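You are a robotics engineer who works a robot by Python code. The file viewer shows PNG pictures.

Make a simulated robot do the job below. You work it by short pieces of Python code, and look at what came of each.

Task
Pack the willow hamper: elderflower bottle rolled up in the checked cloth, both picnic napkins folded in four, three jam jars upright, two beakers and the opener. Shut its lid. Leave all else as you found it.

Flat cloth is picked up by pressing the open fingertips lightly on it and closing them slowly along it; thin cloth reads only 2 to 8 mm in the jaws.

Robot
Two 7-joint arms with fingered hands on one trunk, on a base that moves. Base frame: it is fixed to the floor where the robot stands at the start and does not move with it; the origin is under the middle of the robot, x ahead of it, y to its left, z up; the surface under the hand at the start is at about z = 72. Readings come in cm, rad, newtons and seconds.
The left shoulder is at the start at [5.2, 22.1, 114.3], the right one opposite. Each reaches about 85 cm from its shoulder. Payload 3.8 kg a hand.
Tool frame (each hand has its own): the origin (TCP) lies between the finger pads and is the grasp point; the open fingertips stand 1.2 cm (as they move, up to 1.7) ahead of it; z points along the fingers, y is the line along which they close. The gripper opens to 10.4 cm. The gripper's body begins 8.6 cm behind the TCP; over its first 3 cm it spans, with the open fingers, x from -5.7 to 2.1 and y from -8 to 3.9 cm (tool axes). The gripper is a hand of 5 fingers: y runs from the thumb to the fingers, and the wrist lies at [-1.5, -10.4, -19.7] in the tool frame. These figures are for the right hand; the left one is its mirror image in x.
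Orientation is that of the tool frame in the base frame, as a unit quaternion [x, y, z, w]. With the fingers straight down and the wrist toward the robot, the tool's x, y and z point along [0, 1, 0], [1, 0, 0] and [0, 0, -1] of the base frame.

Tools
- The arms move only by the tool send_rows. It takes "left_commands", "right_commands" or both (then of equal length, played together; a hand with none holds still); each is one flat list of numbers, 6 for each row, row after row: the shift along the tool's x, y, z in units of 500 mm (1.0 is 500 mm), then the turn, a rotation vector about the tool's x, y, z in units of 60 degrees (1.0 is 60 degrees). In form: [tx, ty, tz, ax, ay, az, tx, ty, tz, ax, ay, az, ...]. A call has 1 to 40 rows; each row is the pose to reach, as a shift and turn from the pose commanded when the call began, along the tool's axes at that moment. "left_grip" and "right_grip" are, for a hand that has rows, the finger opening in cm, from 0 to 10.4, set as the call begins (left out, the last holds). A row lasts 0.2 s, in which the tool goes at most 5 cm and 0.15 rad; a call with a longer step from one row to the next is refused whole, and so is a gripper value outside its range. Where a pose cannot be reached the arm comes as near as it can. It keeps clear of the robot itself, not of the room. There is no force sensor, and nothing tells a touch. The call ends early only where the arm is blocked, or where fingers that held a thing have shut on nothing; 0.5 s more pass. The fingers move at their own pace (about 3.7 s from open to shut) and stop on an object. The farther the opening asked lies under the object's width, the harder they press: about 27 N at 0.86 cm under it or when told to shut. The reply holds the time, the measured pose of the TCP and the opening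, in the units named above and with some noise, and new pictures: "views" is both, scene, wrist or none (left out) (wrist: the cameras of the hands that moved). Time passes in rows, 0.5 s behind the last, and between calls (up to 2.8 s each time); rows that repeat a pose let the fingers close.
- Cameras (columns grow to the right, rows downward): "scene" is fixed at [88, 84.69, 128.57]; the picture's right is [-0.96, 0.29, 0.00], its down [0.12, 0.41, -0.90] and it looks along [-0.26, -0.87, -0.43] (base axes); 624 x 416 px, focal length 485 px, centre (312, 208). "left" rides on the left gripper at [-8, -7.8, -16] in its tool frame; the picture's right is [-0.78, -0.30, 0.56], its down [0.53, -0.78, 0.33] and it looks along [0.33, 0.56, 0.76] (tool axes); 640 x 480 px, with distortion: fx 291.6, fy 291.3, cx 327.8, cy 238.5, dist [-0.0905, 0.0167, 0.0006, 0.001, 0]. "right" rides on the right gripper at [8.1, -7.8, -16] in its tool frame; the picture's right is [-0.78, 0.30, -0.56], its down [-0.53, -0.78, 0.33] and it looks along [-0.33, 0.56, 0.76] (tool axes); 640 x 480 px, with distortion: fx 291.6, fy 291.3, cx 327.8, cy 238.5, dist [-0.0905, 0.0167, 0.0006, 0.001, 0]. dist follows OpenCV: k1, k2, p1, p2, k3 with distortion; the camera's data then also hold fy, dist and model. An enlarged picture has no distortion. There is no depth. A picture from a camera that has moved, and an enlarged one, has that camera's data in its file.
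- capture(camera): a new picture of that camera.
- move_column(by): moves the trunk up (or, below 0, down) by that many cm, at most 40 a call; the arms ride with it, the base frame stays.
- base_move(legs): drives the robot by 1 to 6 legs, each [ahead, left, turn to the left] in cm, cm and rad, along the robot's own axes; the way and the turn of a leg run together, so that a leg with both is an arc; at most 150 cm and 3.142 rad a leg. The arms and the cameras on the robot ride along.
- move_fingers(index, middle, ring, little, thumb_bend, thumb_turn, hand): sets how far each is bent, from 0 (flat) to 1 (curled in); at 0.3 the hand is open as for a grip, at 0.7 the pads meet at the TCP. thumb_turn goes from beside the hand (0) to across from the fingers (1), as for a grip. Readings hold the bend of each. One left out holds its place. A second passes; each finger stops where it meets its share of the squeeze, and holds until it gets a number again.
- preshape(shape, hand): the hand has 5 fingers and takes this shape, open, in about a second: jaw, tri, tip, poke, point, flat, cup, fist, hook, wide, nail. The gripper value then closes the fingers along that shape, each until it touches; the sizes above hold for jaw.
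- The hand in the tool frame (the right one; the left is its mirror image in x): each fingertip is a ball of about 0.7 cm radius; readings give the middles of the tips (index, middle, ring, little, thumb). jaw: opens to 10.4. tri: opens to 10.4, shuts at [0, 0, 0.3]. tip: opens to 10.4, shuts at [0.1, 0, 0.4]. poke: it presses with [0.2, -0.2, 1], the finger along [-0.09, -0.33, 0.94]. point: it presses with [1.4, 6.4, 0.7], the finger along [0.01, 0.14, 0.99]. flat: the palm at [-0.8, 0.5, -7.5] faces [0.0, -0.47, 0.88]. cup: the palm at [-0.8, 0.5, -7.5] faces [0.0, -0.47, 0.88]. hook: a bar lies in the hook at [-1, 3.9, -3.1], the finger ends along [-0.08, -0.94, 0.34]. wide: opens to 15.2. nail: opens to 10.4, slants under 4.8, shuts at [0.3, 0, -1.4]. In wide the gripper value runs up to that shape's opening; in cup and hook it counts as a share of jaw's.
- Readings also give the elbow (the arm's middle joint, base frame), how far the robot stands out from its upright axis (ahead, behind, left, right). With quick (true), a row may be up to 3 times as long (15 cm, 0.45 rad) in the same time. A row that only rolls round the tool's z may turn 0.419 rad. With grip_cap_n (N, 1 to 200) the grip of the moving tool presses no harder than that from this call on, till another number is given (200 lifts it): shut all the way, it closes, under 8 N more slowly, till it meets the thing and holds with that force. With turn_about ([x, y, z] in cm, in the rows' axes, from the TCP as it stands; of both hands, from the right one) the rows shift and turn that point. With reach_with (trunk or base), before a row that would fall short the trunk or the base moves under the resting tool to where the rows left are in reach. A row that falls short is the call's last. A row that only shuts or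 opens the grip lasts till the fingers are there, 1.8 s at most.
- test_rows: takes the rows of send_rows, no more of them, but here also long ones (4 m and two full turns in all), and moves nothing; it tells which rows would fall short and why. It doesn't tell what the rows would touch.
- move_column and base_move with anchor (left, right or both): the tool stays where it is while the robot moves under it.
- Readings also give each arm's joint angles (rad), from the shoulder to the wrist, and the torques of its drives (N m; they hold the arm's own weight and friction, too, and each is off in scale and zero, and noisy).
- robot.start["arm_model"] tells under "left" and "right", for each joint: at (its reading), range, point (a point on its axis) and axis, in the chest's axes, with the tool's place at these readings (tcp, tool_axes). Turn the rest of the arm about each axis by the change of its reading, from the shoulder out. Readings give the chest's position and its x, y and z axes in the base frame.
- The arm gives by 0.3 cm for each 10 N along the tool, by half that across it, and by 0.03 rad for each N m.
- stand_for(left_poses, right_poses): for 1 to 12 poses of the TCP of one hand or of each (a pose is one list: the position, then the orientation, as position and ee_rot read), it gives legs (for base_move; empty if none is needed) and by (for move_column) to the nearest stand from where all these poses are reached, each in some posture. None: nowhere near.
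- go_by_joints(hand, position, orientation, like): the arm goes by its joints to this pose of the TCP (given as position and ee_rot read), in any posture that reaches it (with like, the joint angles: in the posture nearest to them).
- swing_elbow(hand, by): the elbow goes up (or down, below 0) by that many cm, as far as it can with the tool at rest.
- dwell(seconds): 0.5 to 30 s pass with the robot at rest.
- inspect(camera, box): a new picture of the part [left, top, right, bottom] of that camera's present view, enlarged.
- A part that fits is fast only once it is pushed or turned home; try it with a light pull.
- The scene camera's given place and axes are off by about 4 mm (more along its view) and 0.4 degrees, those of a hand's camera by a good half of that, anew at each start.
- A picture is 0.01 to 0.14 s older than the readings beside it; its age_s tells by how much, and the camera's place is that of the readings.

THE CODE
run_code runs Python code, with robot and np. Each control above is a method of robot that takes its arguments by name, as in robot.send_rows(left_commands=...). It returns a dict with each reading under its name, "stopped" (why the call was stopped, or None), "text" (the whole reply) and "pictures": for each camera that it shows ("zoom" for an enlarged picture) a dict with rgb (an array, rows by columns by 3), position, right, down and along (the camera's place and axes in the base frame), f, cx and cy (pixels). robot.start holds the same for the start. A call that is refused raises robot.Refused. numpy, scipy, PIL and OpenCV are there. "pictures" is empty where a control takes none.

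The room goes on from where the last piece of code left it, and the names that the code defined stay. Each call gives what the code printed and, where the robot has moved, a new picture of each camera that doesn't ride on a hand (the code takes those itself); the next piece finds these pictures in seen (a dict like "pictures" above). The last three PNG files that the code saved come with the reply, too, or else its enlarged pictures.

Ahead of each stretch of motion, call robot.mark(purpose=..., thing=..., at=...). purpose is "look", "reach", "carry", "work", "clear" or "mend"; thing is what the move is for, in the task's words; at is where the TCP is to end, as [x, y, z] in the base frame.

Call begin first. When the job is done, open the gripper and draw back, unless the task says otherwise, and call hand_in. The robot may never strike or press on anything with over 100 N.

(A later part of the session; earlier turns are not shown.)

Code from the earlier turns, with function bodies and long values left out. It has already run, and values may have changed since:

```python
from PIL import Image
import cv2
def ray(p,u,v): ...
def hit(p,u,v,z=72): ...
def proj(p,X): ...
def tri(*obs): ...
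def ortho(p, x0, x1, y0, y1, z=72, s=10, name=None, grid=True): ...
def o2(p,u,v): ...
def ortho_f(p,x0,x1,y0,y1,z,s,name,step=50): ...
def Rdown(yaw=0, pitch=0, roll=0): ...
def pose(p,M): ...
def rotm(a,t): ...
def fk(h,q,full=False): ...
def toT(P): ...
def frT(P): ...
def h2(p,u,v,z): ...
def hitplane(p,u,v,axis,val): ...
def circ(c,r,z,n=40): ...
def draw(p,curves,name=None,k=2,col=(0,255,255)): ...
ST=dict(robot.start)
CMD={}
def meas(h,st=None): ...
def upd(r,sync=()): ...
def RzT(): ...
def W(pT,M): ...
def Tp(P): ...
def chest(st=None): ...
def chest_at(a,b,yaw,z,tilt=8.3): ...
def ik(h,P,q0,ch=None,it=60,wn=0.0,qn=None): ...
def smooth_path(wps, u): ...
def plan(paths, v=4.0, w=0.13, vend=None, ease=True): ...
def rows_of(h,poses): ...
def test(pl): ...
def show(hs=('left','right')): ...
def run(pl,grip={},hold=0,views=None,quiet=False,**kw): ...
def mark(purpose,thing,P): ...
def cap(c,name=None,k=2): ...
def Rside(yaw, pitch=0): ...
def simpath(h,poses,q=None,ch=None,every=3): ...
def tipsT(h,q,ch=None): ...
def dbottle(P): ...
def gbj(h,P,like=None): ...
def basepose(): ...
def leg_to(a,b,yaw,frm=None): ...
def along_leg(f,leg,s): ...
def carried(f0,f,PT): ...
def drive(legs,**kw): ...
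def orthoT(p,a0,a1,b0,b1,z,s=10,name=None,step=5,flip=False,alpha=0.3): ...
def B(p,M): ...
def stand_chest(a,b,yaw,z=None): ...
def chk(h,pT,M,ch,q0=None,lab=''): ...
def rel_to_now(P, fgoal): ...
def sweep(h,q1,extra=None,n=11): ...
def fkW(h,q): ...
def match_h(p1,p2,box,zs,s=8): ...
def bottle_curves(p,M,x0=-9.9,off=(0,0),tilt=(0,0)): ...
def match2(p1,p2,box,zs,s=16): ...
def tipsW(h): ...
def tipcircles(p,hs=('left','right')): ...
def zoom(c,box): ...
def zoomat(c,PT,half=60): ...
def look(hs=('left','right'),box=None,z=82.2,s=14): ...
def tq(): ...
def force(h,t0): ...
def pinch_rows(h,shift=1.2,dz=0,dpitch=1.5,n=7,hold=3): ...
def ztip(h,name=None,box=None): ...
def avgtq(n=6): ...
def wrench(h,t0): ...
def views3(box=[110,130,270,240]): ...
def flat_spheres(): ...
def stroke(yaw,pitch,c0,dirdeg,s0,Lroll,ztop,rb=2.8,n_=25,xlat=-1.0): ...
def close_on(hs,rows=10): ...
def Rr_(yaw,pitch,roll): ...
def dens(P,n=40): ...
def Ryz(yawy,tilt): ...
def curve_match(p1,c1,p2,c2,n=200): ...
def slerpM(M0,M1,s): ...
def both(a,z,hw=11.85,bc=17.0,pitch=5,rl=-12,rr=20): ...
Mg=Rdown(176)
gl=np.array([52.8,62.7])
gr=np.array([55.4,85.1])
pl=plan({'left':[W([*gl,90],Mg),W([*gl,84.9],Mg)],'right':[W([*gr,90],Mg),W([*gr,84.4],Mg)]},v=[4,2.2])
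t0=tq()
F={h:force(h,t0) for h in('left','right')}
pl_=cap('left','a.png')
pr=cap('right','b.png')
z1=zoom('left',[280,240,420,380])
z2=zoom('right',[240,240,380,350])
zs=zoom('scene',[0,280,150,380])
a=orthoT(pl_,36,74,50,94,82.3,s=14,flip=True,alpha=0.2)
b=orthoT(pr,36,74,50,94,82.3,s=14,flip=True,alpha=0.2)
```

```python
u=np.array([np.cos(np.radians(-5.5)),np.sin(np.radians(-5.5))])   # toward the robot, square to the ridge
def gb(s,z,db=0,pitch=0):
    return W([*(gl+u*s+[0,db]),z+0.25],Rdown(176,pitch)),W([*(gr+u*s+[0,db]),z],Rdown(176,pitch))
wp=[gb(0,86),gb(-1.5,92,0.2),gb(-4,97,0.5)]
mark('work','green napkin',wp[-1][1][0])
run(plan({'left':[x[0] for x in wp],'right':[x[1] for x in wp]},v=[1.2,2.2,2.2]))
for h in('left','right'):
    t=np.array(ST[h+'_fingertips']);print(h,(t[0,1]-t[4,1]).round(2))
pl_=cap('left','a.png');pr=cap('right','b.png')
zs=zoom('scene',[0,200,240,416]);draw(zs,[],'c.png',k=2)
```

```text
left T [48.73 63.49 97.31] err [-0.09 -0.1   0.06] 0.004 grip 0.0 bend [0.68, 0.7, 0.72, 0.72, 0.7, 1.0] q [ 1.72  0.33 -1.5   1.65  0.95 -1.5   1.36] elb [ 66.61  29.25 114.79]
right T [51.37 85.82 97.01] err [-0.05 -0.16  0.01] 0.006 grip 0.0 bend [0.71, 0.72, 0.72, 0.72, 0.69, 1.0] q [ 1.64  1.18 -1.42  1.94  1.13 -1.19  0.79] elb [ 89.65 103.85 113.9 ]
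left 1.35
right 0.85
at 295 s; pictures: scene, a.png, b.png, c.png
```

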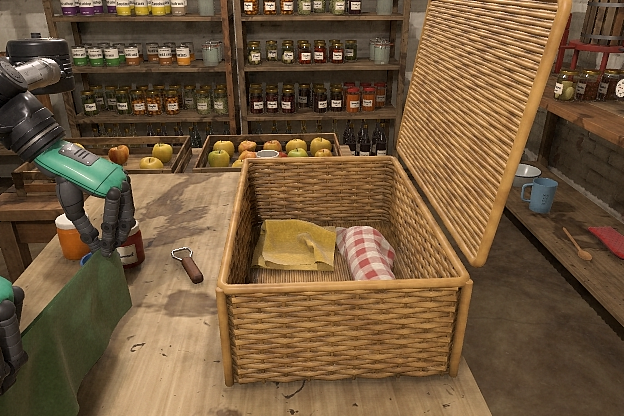

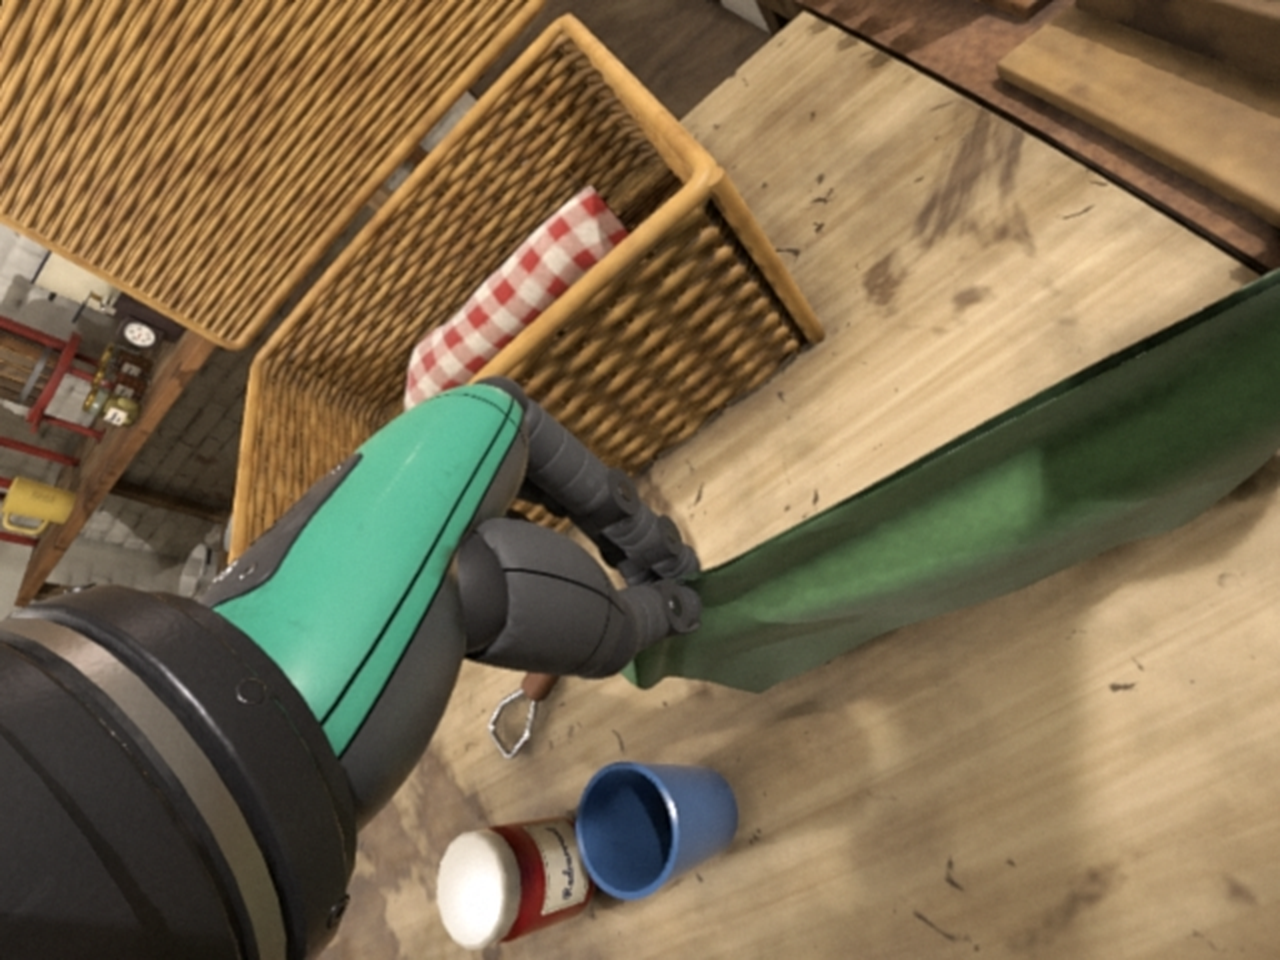

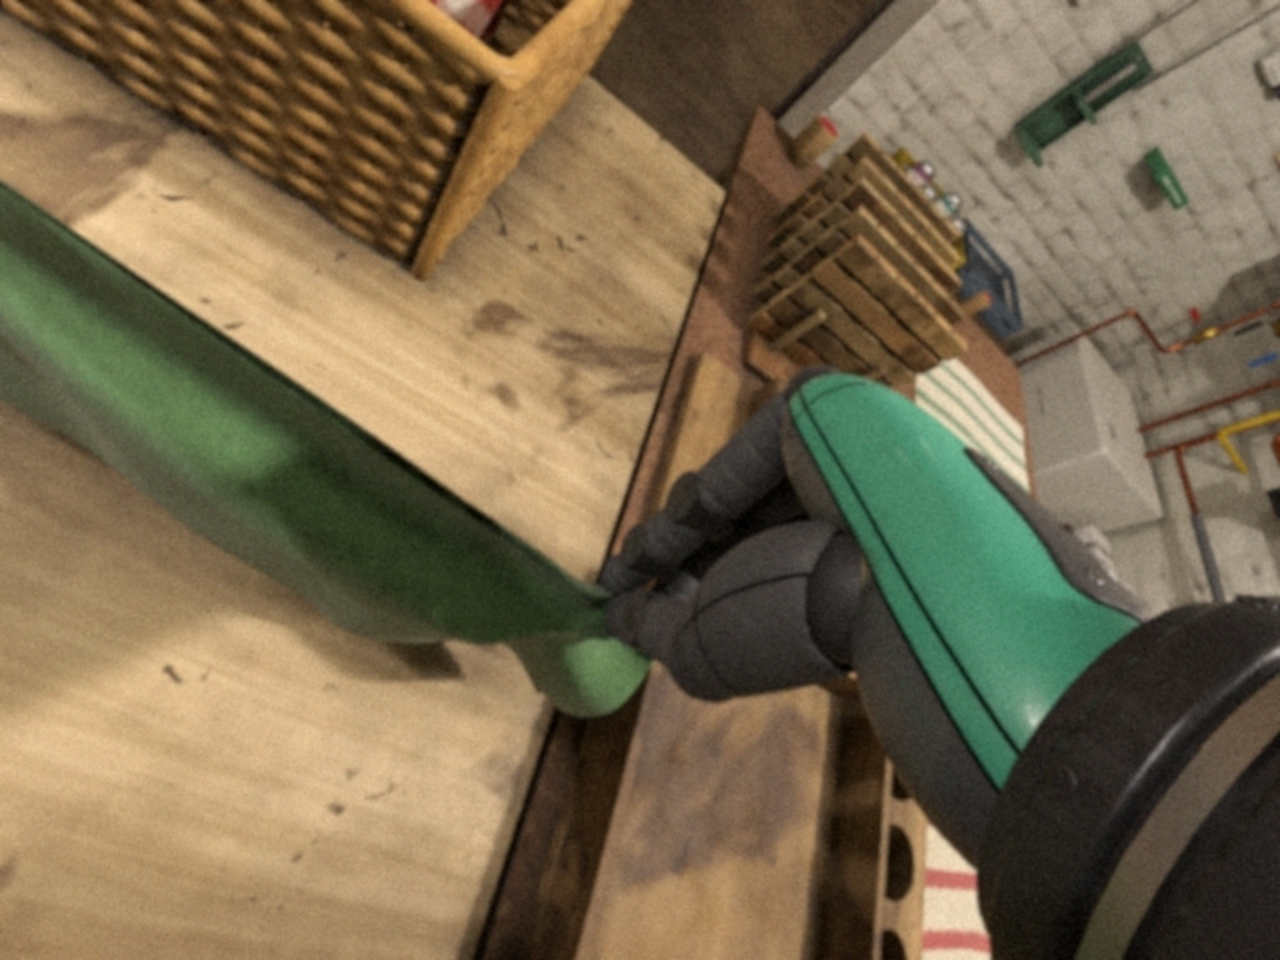

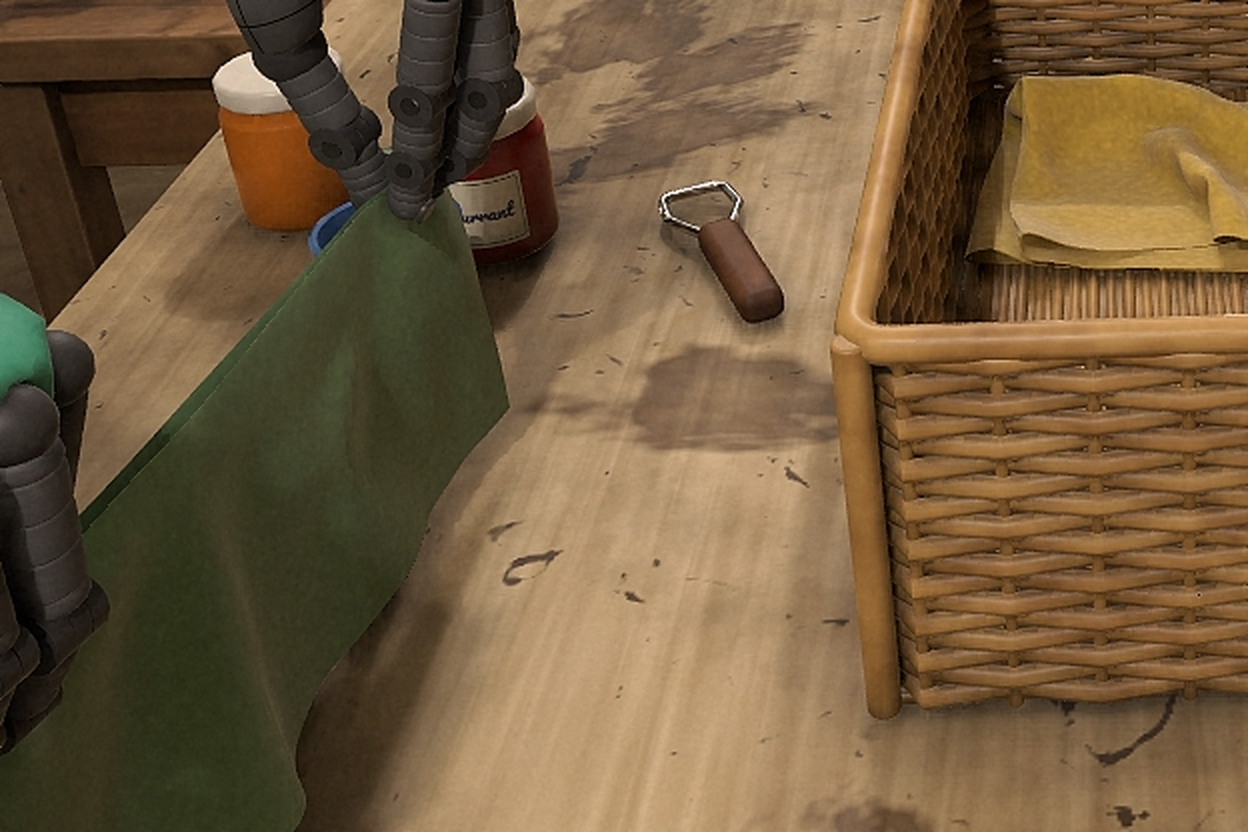

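```python
for b in(58.5,60,61.5): print('far-left corner',hitplane(*o2(zs,508,405),1,b))
for z in(83,84,85,86): print(z,'near-left',h2(pl_,762,692,z),'near-right',h2(pr,540,690,z),'mid',h2(pl_,1100,555,z),h2(pr,150,495,z))
z1=zoom('right',[230,260,370,380]);z2=zoom('left',[290,260,430,380]);Image.fromarray(np.hstack([z2['rgb'],z1['rgb']])).save('a.png')
```

```text
far-left corner [48.84 58.5  83.75]
far-left corner [48.29 60.   84.83]
far-left corner [47.73 61.5  85.91]
83 near-left [49.79 59.45 83.  ] near-right [53.21 88.99 83.  ] mid [52.42 76.38 83.  ] [52.11 69.19 83.  ]
84 near-left [50.03 59.83 84.  ] near-right [53.39 88.59 84.  ] mid [52.57 76.19 84.  ] [52.33 69.46 84.  ]
85 near-left [50.27 60.2  85.  ] near-right [53.57 88.2  85.  ] mid [52.72 76.01 85.  ] [52.55 69.73 85.  ]
86 near-left [50.51 60.58 86.  ] near-right [53.75 87.8  86.  ] mid [52.87 75.83 86.  ] [52.76 70.   86.  ]
at 295 s; pictures: a.png
```

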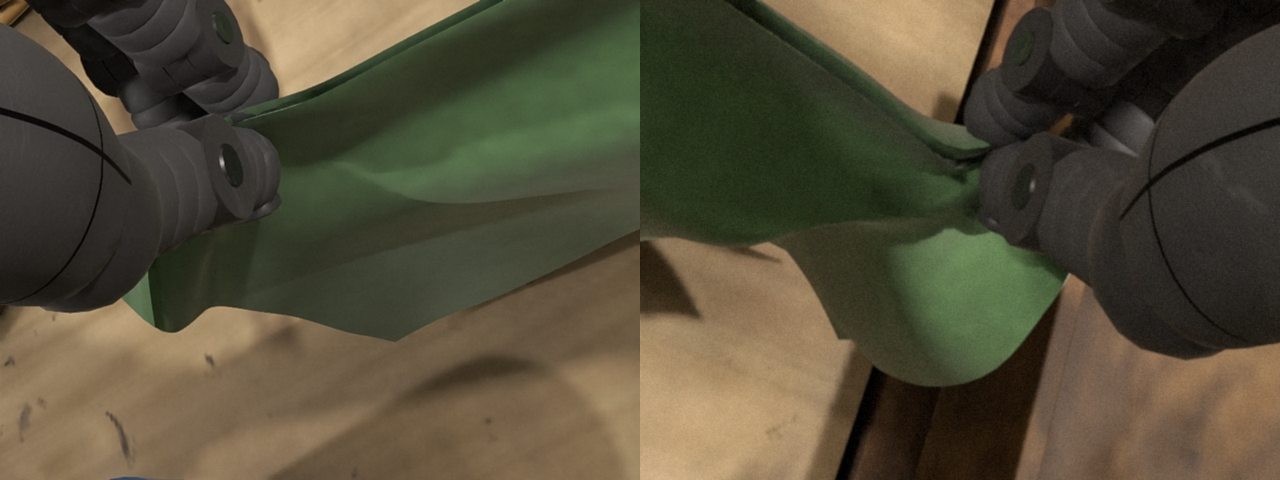

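```python
wp=[gb(-3.2,95,0.5),gb(1,93.6,0.6),gb(4.2,90.5,0.6,3),gb(7,87.3,0.6,6),gb(8.6,85.0,0.6,8)]
pl=plan({'left':[x[0] for x in wp],'right':[x[1] for x in wp]},v=[1.4,1.7,1.7,1.6,1.3])
q=simpath('right',pl['right'],every=20)
mark('work','green napkin',wp[-1][1][0])
run(pl)
pl_=cap('left','a.png');pr=cap('right','b.png')
zs=zoom('scene',[0,240,200,416]);draw(zs,[],'c.png',k=2)
```

```text
0 [ 1.63  1.19 -1.42  1.94  1.12 -1.17  0.79] 0.0 0.00 elb [ 89.94 103.97 113.79] wr [ 61.98  86.75 116.31]
13 [ 1.34  1.56 -1.64  2.42  0.45 -0.88  1.25] 0.0 0.00 elb [100.86 105.96 113.16] wr [ 77.12  85.47 103.08]
left T [61.32 62.38 85.26] err [-0.04 -0.1   0.01] 0.008 grip 0.0 bend [0.68, 0.7, 0.72, 0.72, 0.7, 1.0] q [ 1.53  0.36 -1.77  2.08  0.53 -1.62  1.84] elb [ 67.36  28.11 108.9 ]
right T [63.91 84.75 84.99] err [-0.05 -0.12 -0.01] 0.004 grip 0.0 bend [0.71, 0.72, 0.72, 0.72, 0.69, 1.0] q [ 1.29  1.55 -1.6   2.42  0.45 -0.89  1.26] elb [100.69 105.93 113.22]
at 298 s; pictures: scene, a.png, b.png, c.png
```

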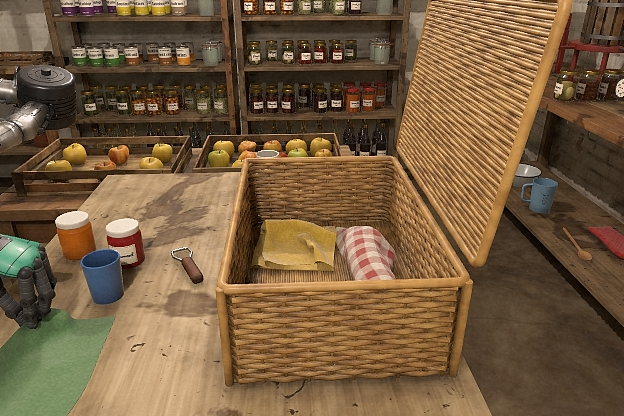

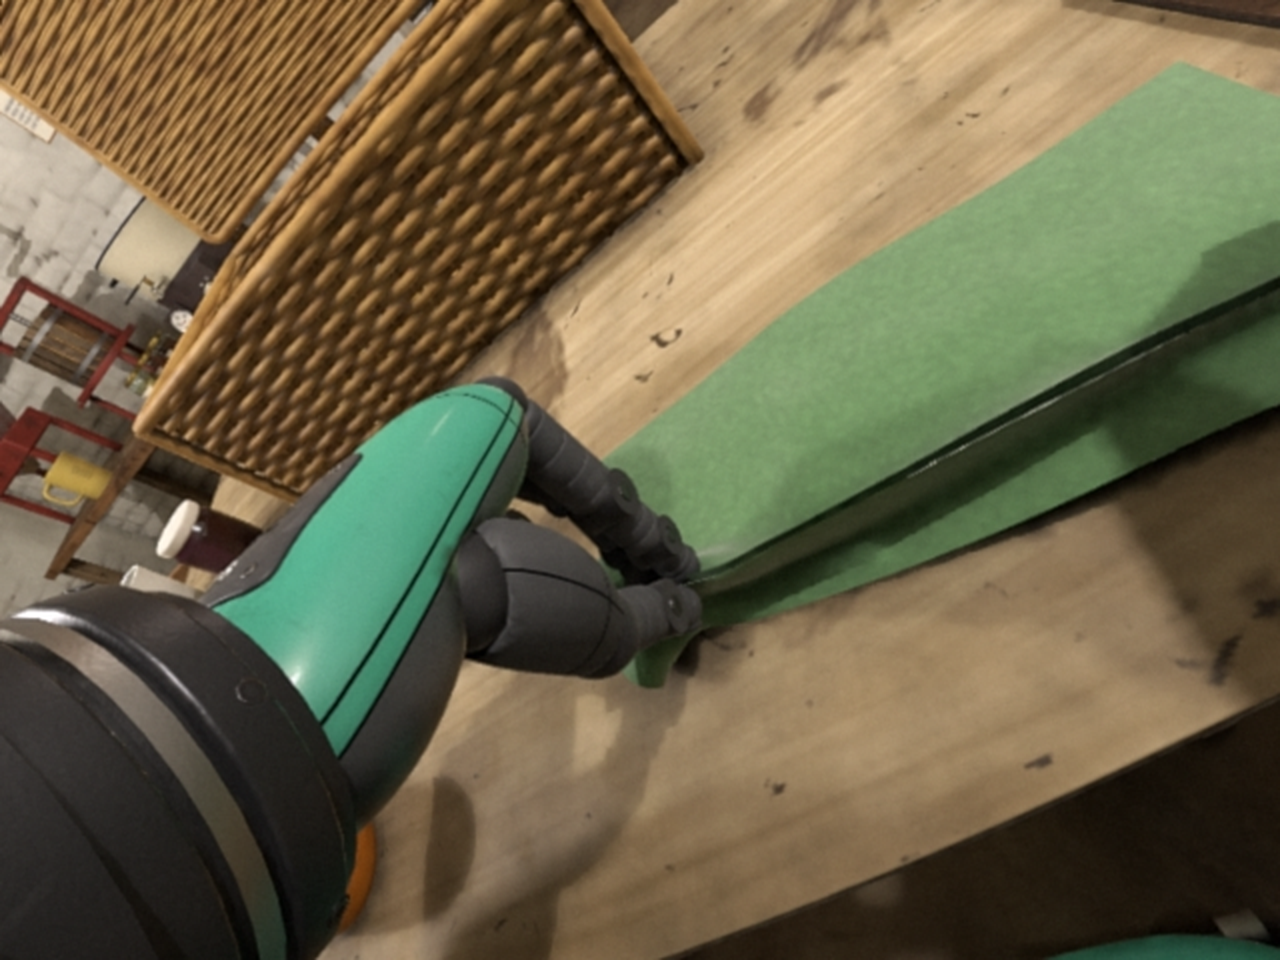

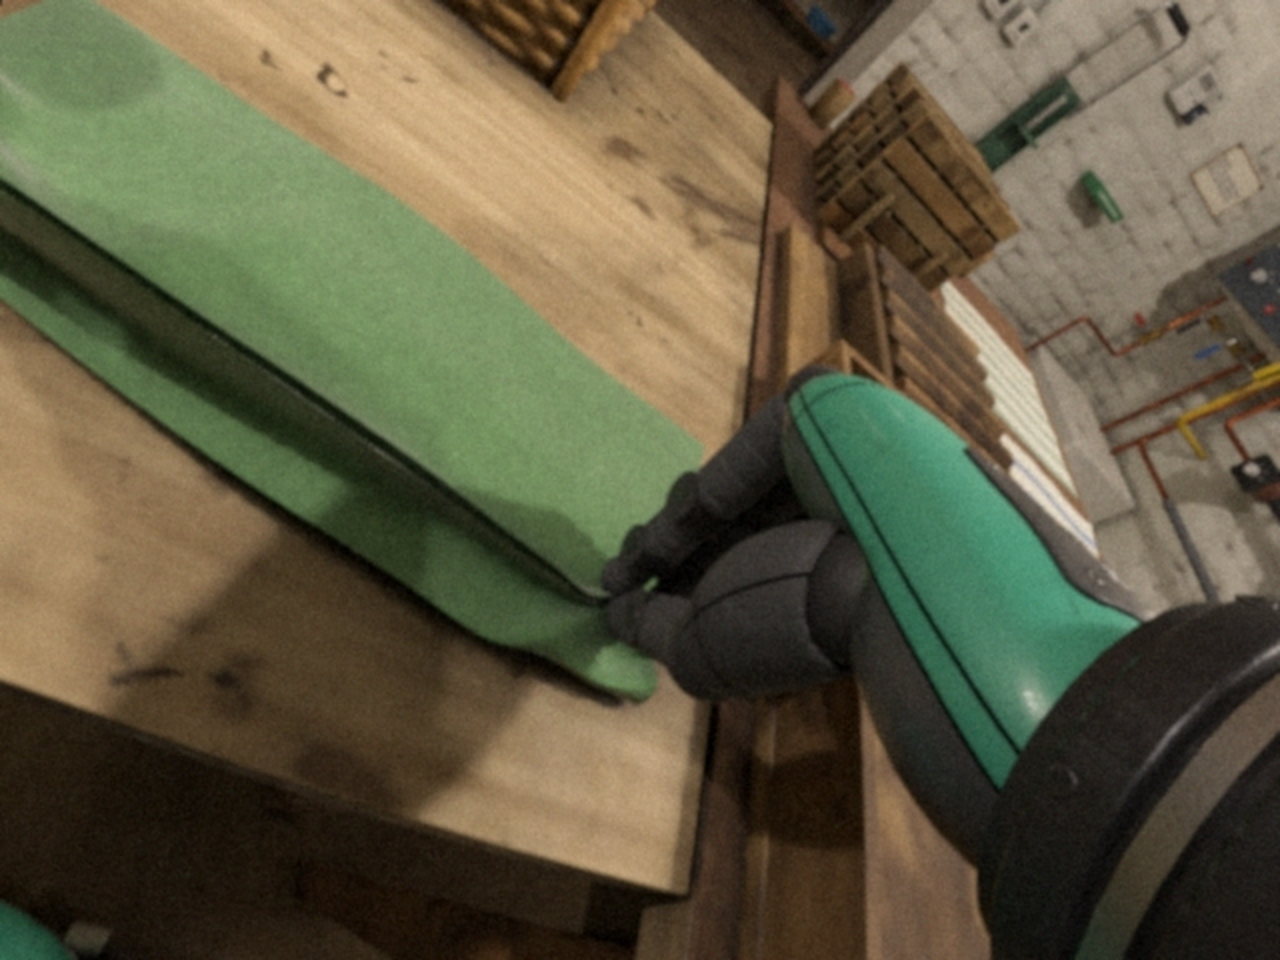

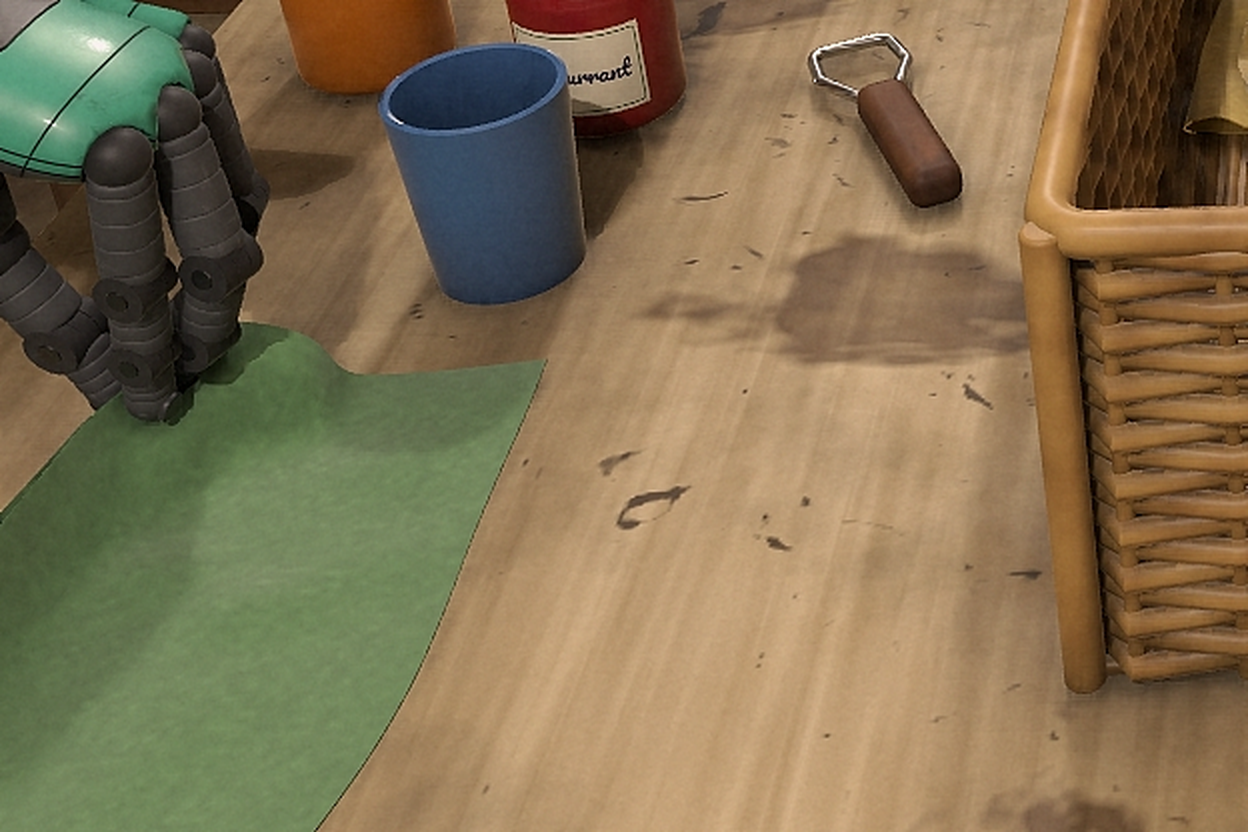

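```python
print('loop L',[h2(pl_,u,v,82.8).round(1) for u,v in[(720,628),(860,585),(1000,532),(1150,462),(1275,408)]])
print('loop R',[h2(pr,u,v,82.8).round(1) for u,v in[(0,300),(150,412),(330,535),(470,635),(630,698)]])
print('hem L',[h2(pl_,u,v,82.3).round(1) for u,v in[(610,455),(770,325),(1030,160),(1180,63)]])
print('hem R',[h2(pr,u,v,82.3).round(1) for u,v in[(110,5),(400,200),(700,445)]])
im=orthoT(pl_,44,72,52,92,82.4,s=24,flip=True,step=0);g=im[...,1].astype(float);g=cv2.GaussianBlur(g,(0,0),3)
Image.fromarray(np.clip((g-140)*5,0,255).astype(np.uint8)).save('a.png')
z1=zoom('right',[240,270,360,370]);z2=zoom('left',[290,270,410,370]);Image.fromarray(np.hstack([z2['rgb'],z1['rgb']])).save('b.png')
```

```text
loop L [array([62.4, 62.5, 82.8]), array([63.7, 67.4, 82.8]), array([64.6, 71.5, 82.8]), array([65.2, 75.6, 82.8]), array([65.8, 78.5, 82.8])]
loop R [array([64.2, 65.7, 82.8]), array([65.1, 70.1, 82.8]), array([66. , 75.6, 82.8]), array([67. , 80.4, 82.8]), array([66.9, 86.2, 82.8])]
hem L [array([51. , 60.4, 82.3]), array([50.9, 70.1, 82.3]), array([52.8, 81.8, 82.3]), array([53.5, 87.6, 82.3])]
hem R [array([51.2, 58.8, 82.3]), array([51.2, 70.8, 82.3]), array([53.8, 87.8, 82.3])]
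at 298 s; pictures: a.png, b.png
```

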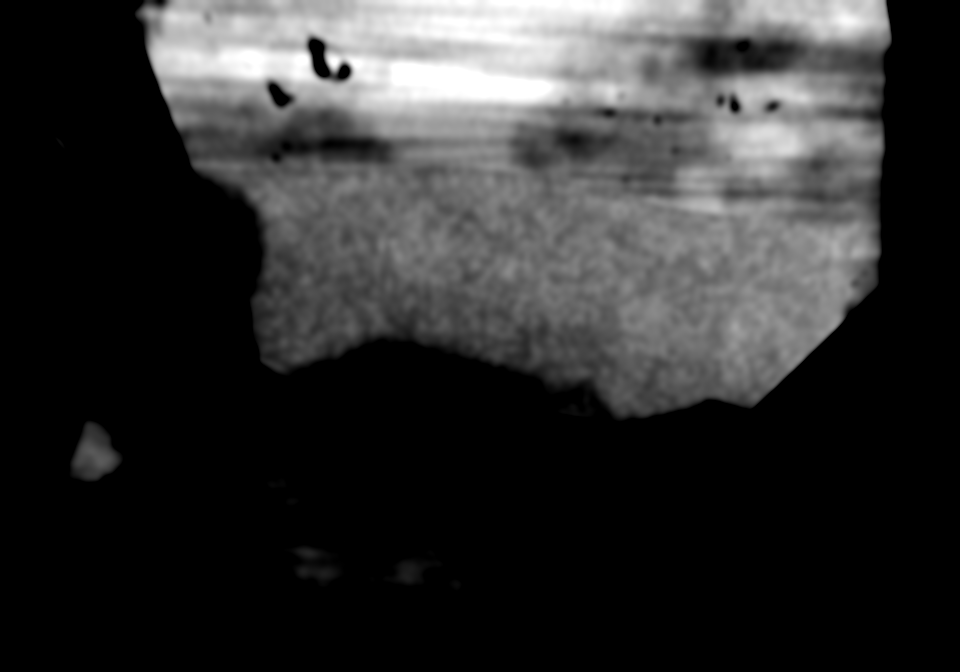

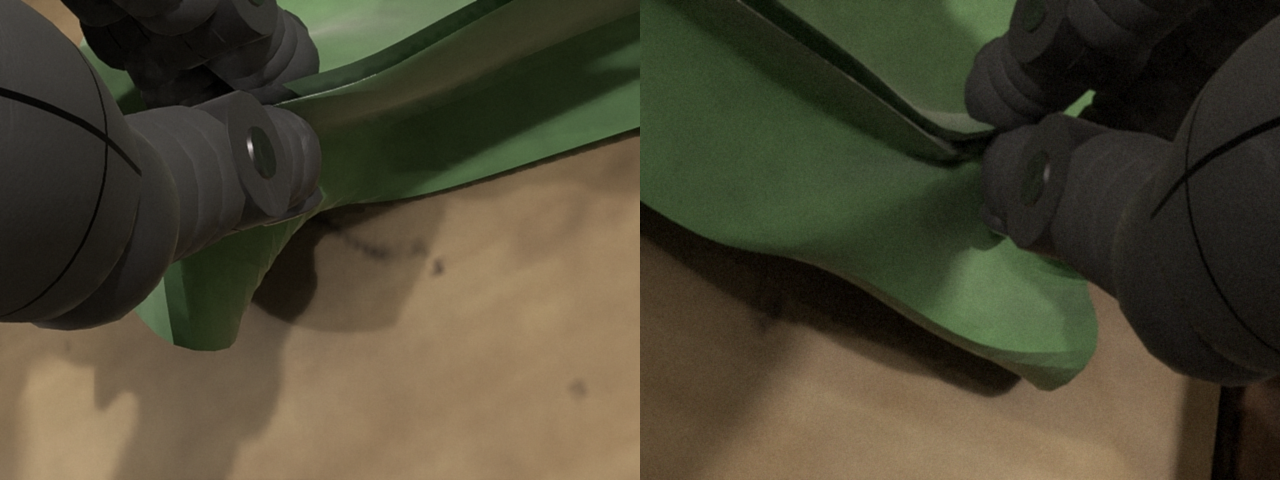

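```python
wp=[gb(10.0,86.6,0.4,8),gb(10.9,87.6,0.3,8)]
pl=plan({'left':[x[0] for x in wp],'right':[x[1] for x in wp]},v=[0.9,0.9])
r=robot.test_rows(**{h+'_commands':rows_of(h,pl[h]) for h in pl});print(r['text'].split('\n')[0])
q=simpath('right',pl['right'],every=20)
if 'every row is in reach' in r['text']:
    mark('work','green napkin',wp[-1][1][0])
    run(pl)
    pl_=cap('left','a.png');pr=cap('right','b.png')
    zs=zoom('scene',[0,240,200,416]);draw(zs,[],'c.png',k=2)
```

```text
right hand would fall short: row 5, 6 (row 5: joint 4 at its end (1 is at the shoulder); short by 0.5 cm and 0.0 rad; the last pose is in reach with the trunk moved by 5.0 cm; with reach_with the robot looks for a place from which the rows are in reach)
0 [ 1.3   1.56 -1.6   2.43  0.45 -0.89  1.25] 0.0 0.00 elb [100.99 105.96 113.32] wr [ 77.28  85.43 103.26]
5 [ 1.21  1.64 -1.46  2.51  0.53 -0.91  1.22] 0.4 0.01 elb [102.92 105.9  114.53] wr [ 78.92  85.19 105.58]
at 298 s; pictures: scene
```

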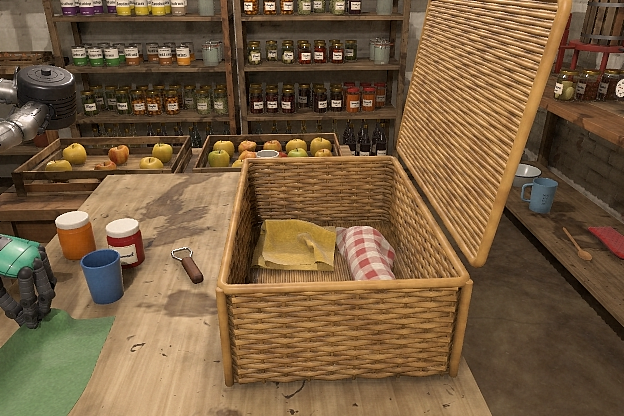

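```python
def gb2(s,z,db,pitch,rr):
    return W([*(gl+u*s+[0,db]),z+0.25],Rdown(176,pitch)),W([*(gr+u*s+[0,db]),z],Rdown(176,pitch,rr))
wp=[gb2(10.0,86.6,0.5,8,7),gb2(10.9,87.6,0.5,8,11)]
pl=plan({'left':[x[0] for x in wp],'right':[x[1] for x in wp]},v=[0.9,0.9])
r=robot.test_rows(**{h+'_commands':rows_of(h,pl[h]) for h in pl});print(r['text'].split('\n')[0])
q=simpath('right',pl['right'],every=20)
if 'every row is in reach' in r['text']:
    mark('work','green napkin',wp[-1][1][0])
    run(pl)
    pl_=cap('left','a.png');pr=cap('right','b.png')
    zs=zoom('scene',[0,240,200,416]);draw(zs,[],'c.png',k=2)
```

```text
every row is in reach
0 [ 1.3   1.57 -1.6   2.42  0.46 -0.86  1.25] 0.0 0.00 elb [101.2  105.96 113.41] wr [ 77.3   85.71 103.23]
5 [ 1.31  1.75 -1.57  2.47  0.65 -0.63  1.17] 0.0 0.00 elb [106.   105.48 115.58] wr [ 79.58  88.88 105.03]
left T [63.59 62.05 87.89] err [-0.06 -0.11  0.04] 0.008 grip 0.0 bend [0.68, 0.7, 0.72, 0.72, 0.7, 1.0] q [ 1.57  0.36 -1.74  2.18  0.59 -1.71  1.86] elb [ 67.15  28.14 109.99]
right T [66.2  84.48 87.59] err [-0.05 -0.08 -0.01] 0.006 grip 0.0 bend [0.71, 0.71, 0.72, 0.72, 0.69, 1.0] q [ 1.3   1.75 -1.56  2.48  0.66 -0.64  1.17] elb [105.89 105.47 115.48]
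at 300 s; pictures: scene, a.png, b.png, c.png
```

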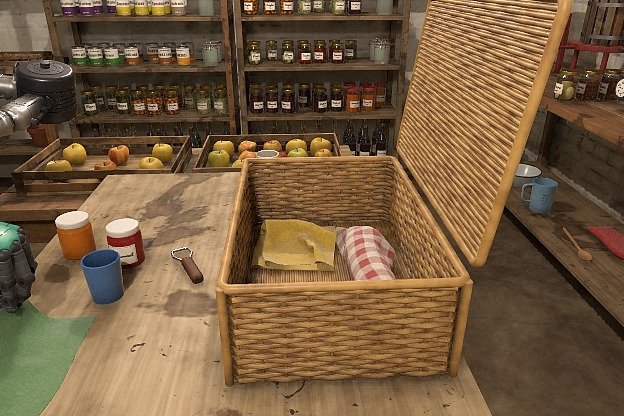

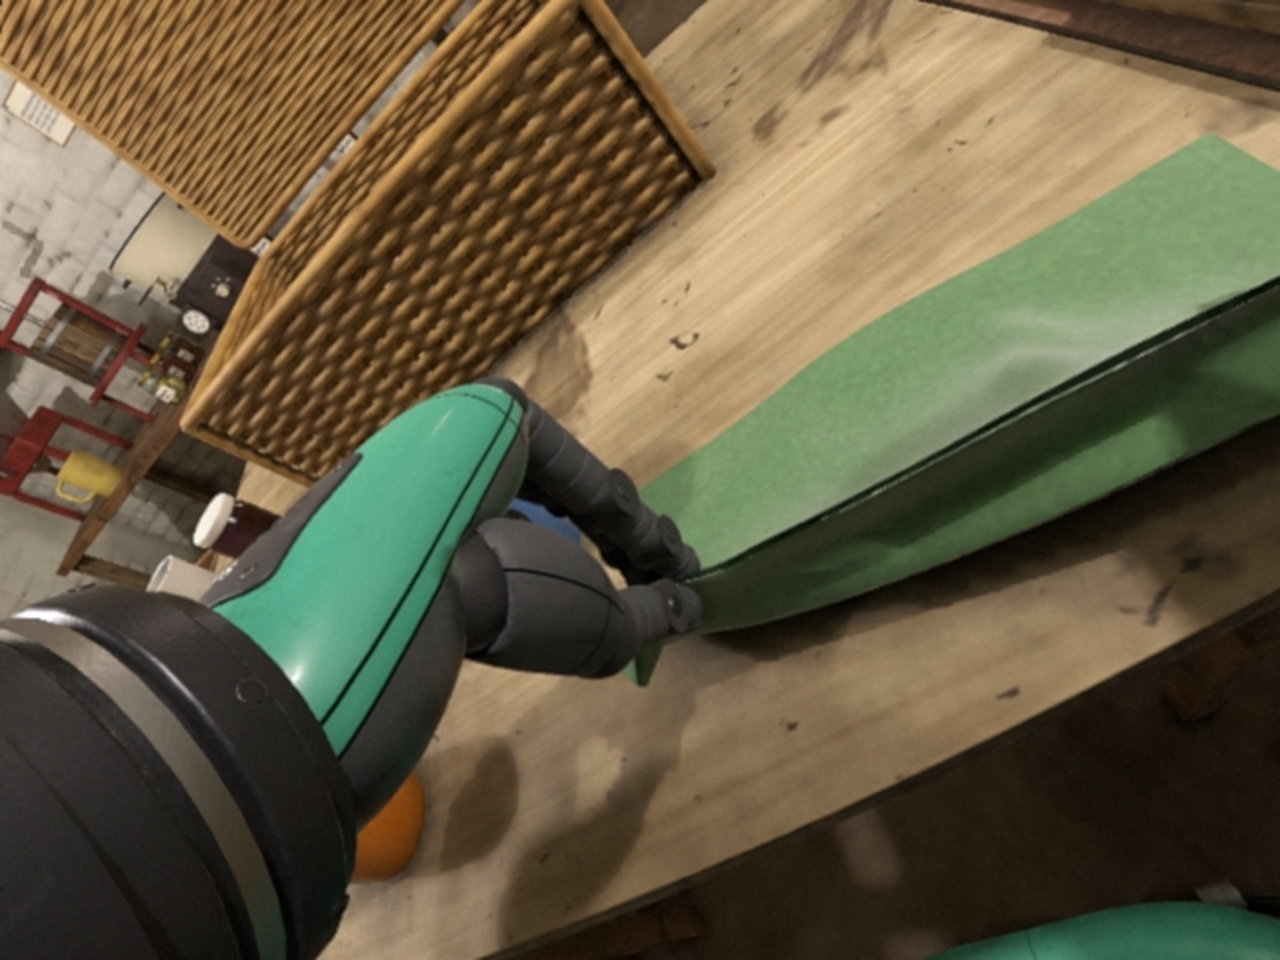

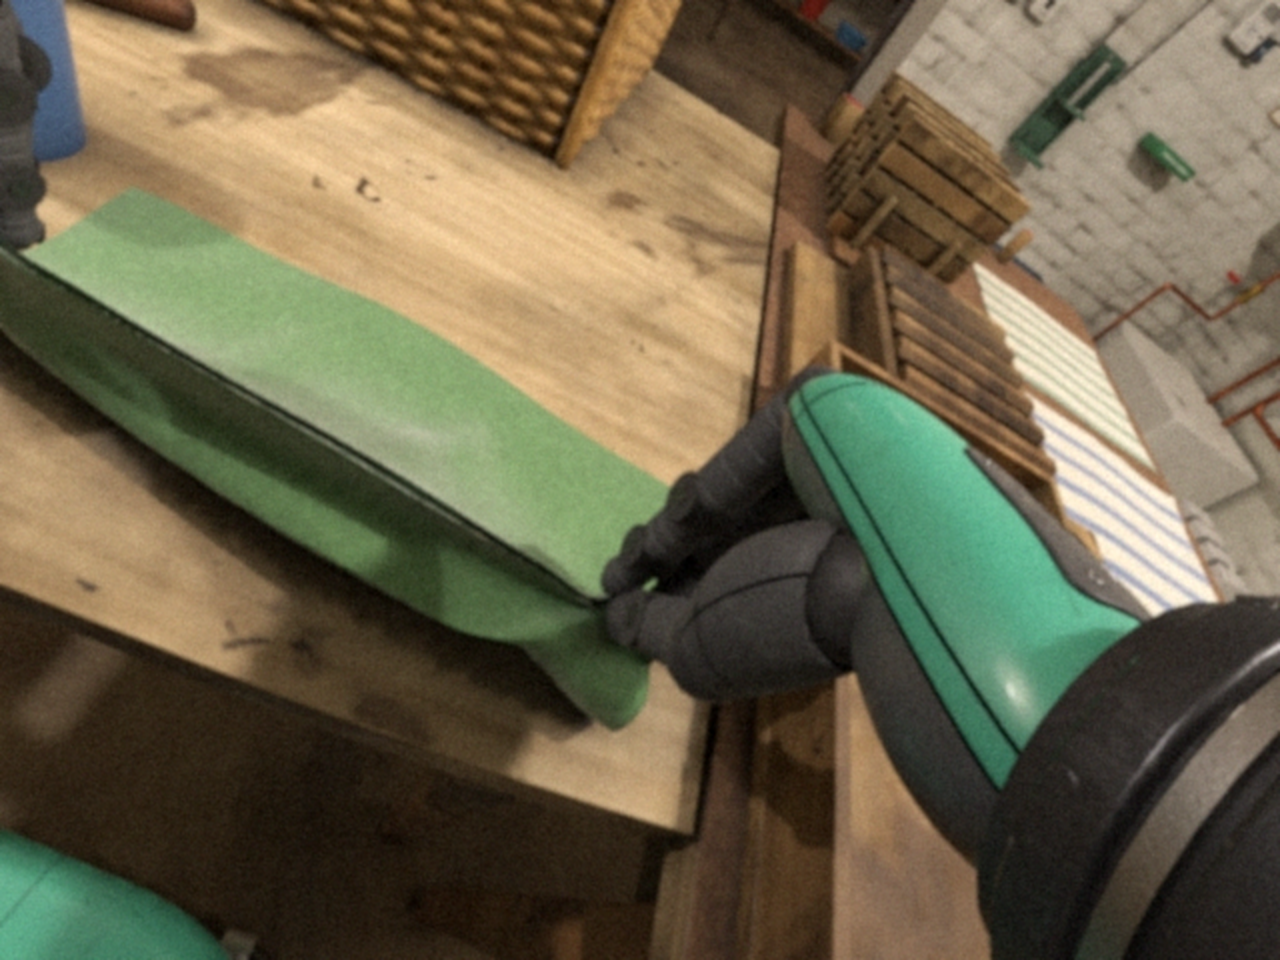

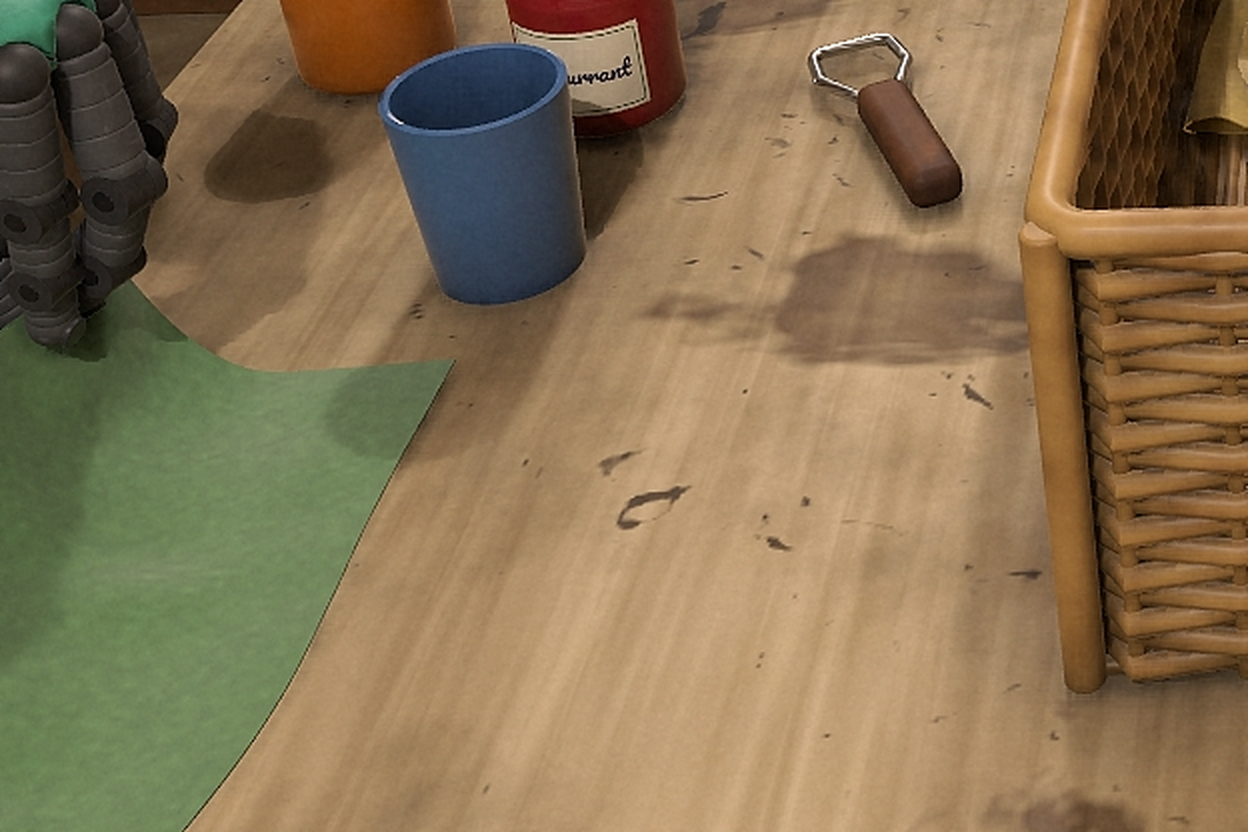

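```python
pL0=Tp(CMD['left'])[0];pR0=Tp(CMD['right'])[0]
pL=[W(pL0+[0,0,0.3],Rdown(176,8)),W(pL0+[-0.3,0,3.5],Rdown(176,6)),W([61,58,97],Rdown(172,8)),W([58,50,101],Rdown(166,12)),W([57,44,103],Rdown(162,15))]
pR=[W(pR0+[0,0,0.3],Rdown(176,7,11)),W(pR0+[-0.3,0,3.5],Rdown(178,2,12)),W([63.5,83,94],Rdown(195,0,8)),W([62.5,78,94],Rdown(232,0,3)),W([63,73.5,91],Rdown(266,0,0))]
pl=plan({'left':pL,'right':pR},v=[0.08,1.5,3.5,4,4],w=0.14)
r=robot.test_rows(**{h+'_commands':rows_of(h,pl[h]) for h in pl});print(len(pl['right']),r['text'].split('\n')[0])
q=simpath('right',pl['right'],every=4)
if 'every row is in reach' in r['text']:
    mark('clear','green napkin',pR[2][0])
    run(pl,grip={'left':4.5,'right':7.0})
    pl_=cap('left','a.png');pr=cap('right','b.png')
    a=orthoT(pl_,44,76,52,92,82.5,s=15,flip=True,alpha=0.2);b=orthoT(pr,44,76,52,92,82.5,s=15,flip=True,alpha=0.2)
    Image.fromarray(np.hstack([a,b])).save('c.png')
```

```text
19 every row is in reach
0 [ 1.3   1.76 -1.56  2.48  0.66 -0.63  1.17] 0.0 0.00 elb [106.02 105.46 115.54] wr [ 79.56  88.87 105.08]
4 [ 1.31  1.75 -1.51  2.47  0.82 -0.67  1.07] 0.0 0.00 elb [105.9  105.48 115.62] wr [ 78.81  89.14 106.46]
8 [ 1.41  1.59 -1.31  2.31  1.4  -0.88  0.47] 0.0 0.00 elb [101.5  105.97 114.61] wr [ 72.85  89.78 113.25]
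12 [ 1.42  1.4  -1.29  2.16  1.69 -0.96 -0.17] 0.0 0.00 elb [ 96.01 105.59 113.07] wr [ 67.94  88.37 113.59]
16 [ 1.4   1.2  -1.3   2.02  1.88 -1.1  -0.73] 0.0 0.00 elb [ 90.63 104.04 111.21] wr [ 63.54  85.32 111.97]
18 [ 1.38  1.13 -1.31  1.97  1.92 -1.15 -0.89] 0.0 0.00 elb [ 88.96 103.26 110.41] wr [ 62.23  84.03 110.72]
left T [ 56.9   43.85 103.01] err [-0.1  -0.15  0.01] 0.003 grip 4.52 bend [0.53, 0.52, 0.53, 0.53, 0.52, 1.0] q [ 1.73  1.28 -1.4   2.48  0.93 -1.21  1.11] elb [ 81.79   6.95 115.3 ]
right T [62.96 73.43 91.01] err [-0.04 -0.07  0.01] 0.006 grip 7.0 bend [0.43, 0.43, 0.43, 0.44, 0.44, 0.99] q [ 1.44  1.13 -1.37  1.97  1.94 -1.13 -0.9 ] elb [ 88.76 103.24 111.08]
at 304 s; pictures: scene, a.png, b.png, c.png
```

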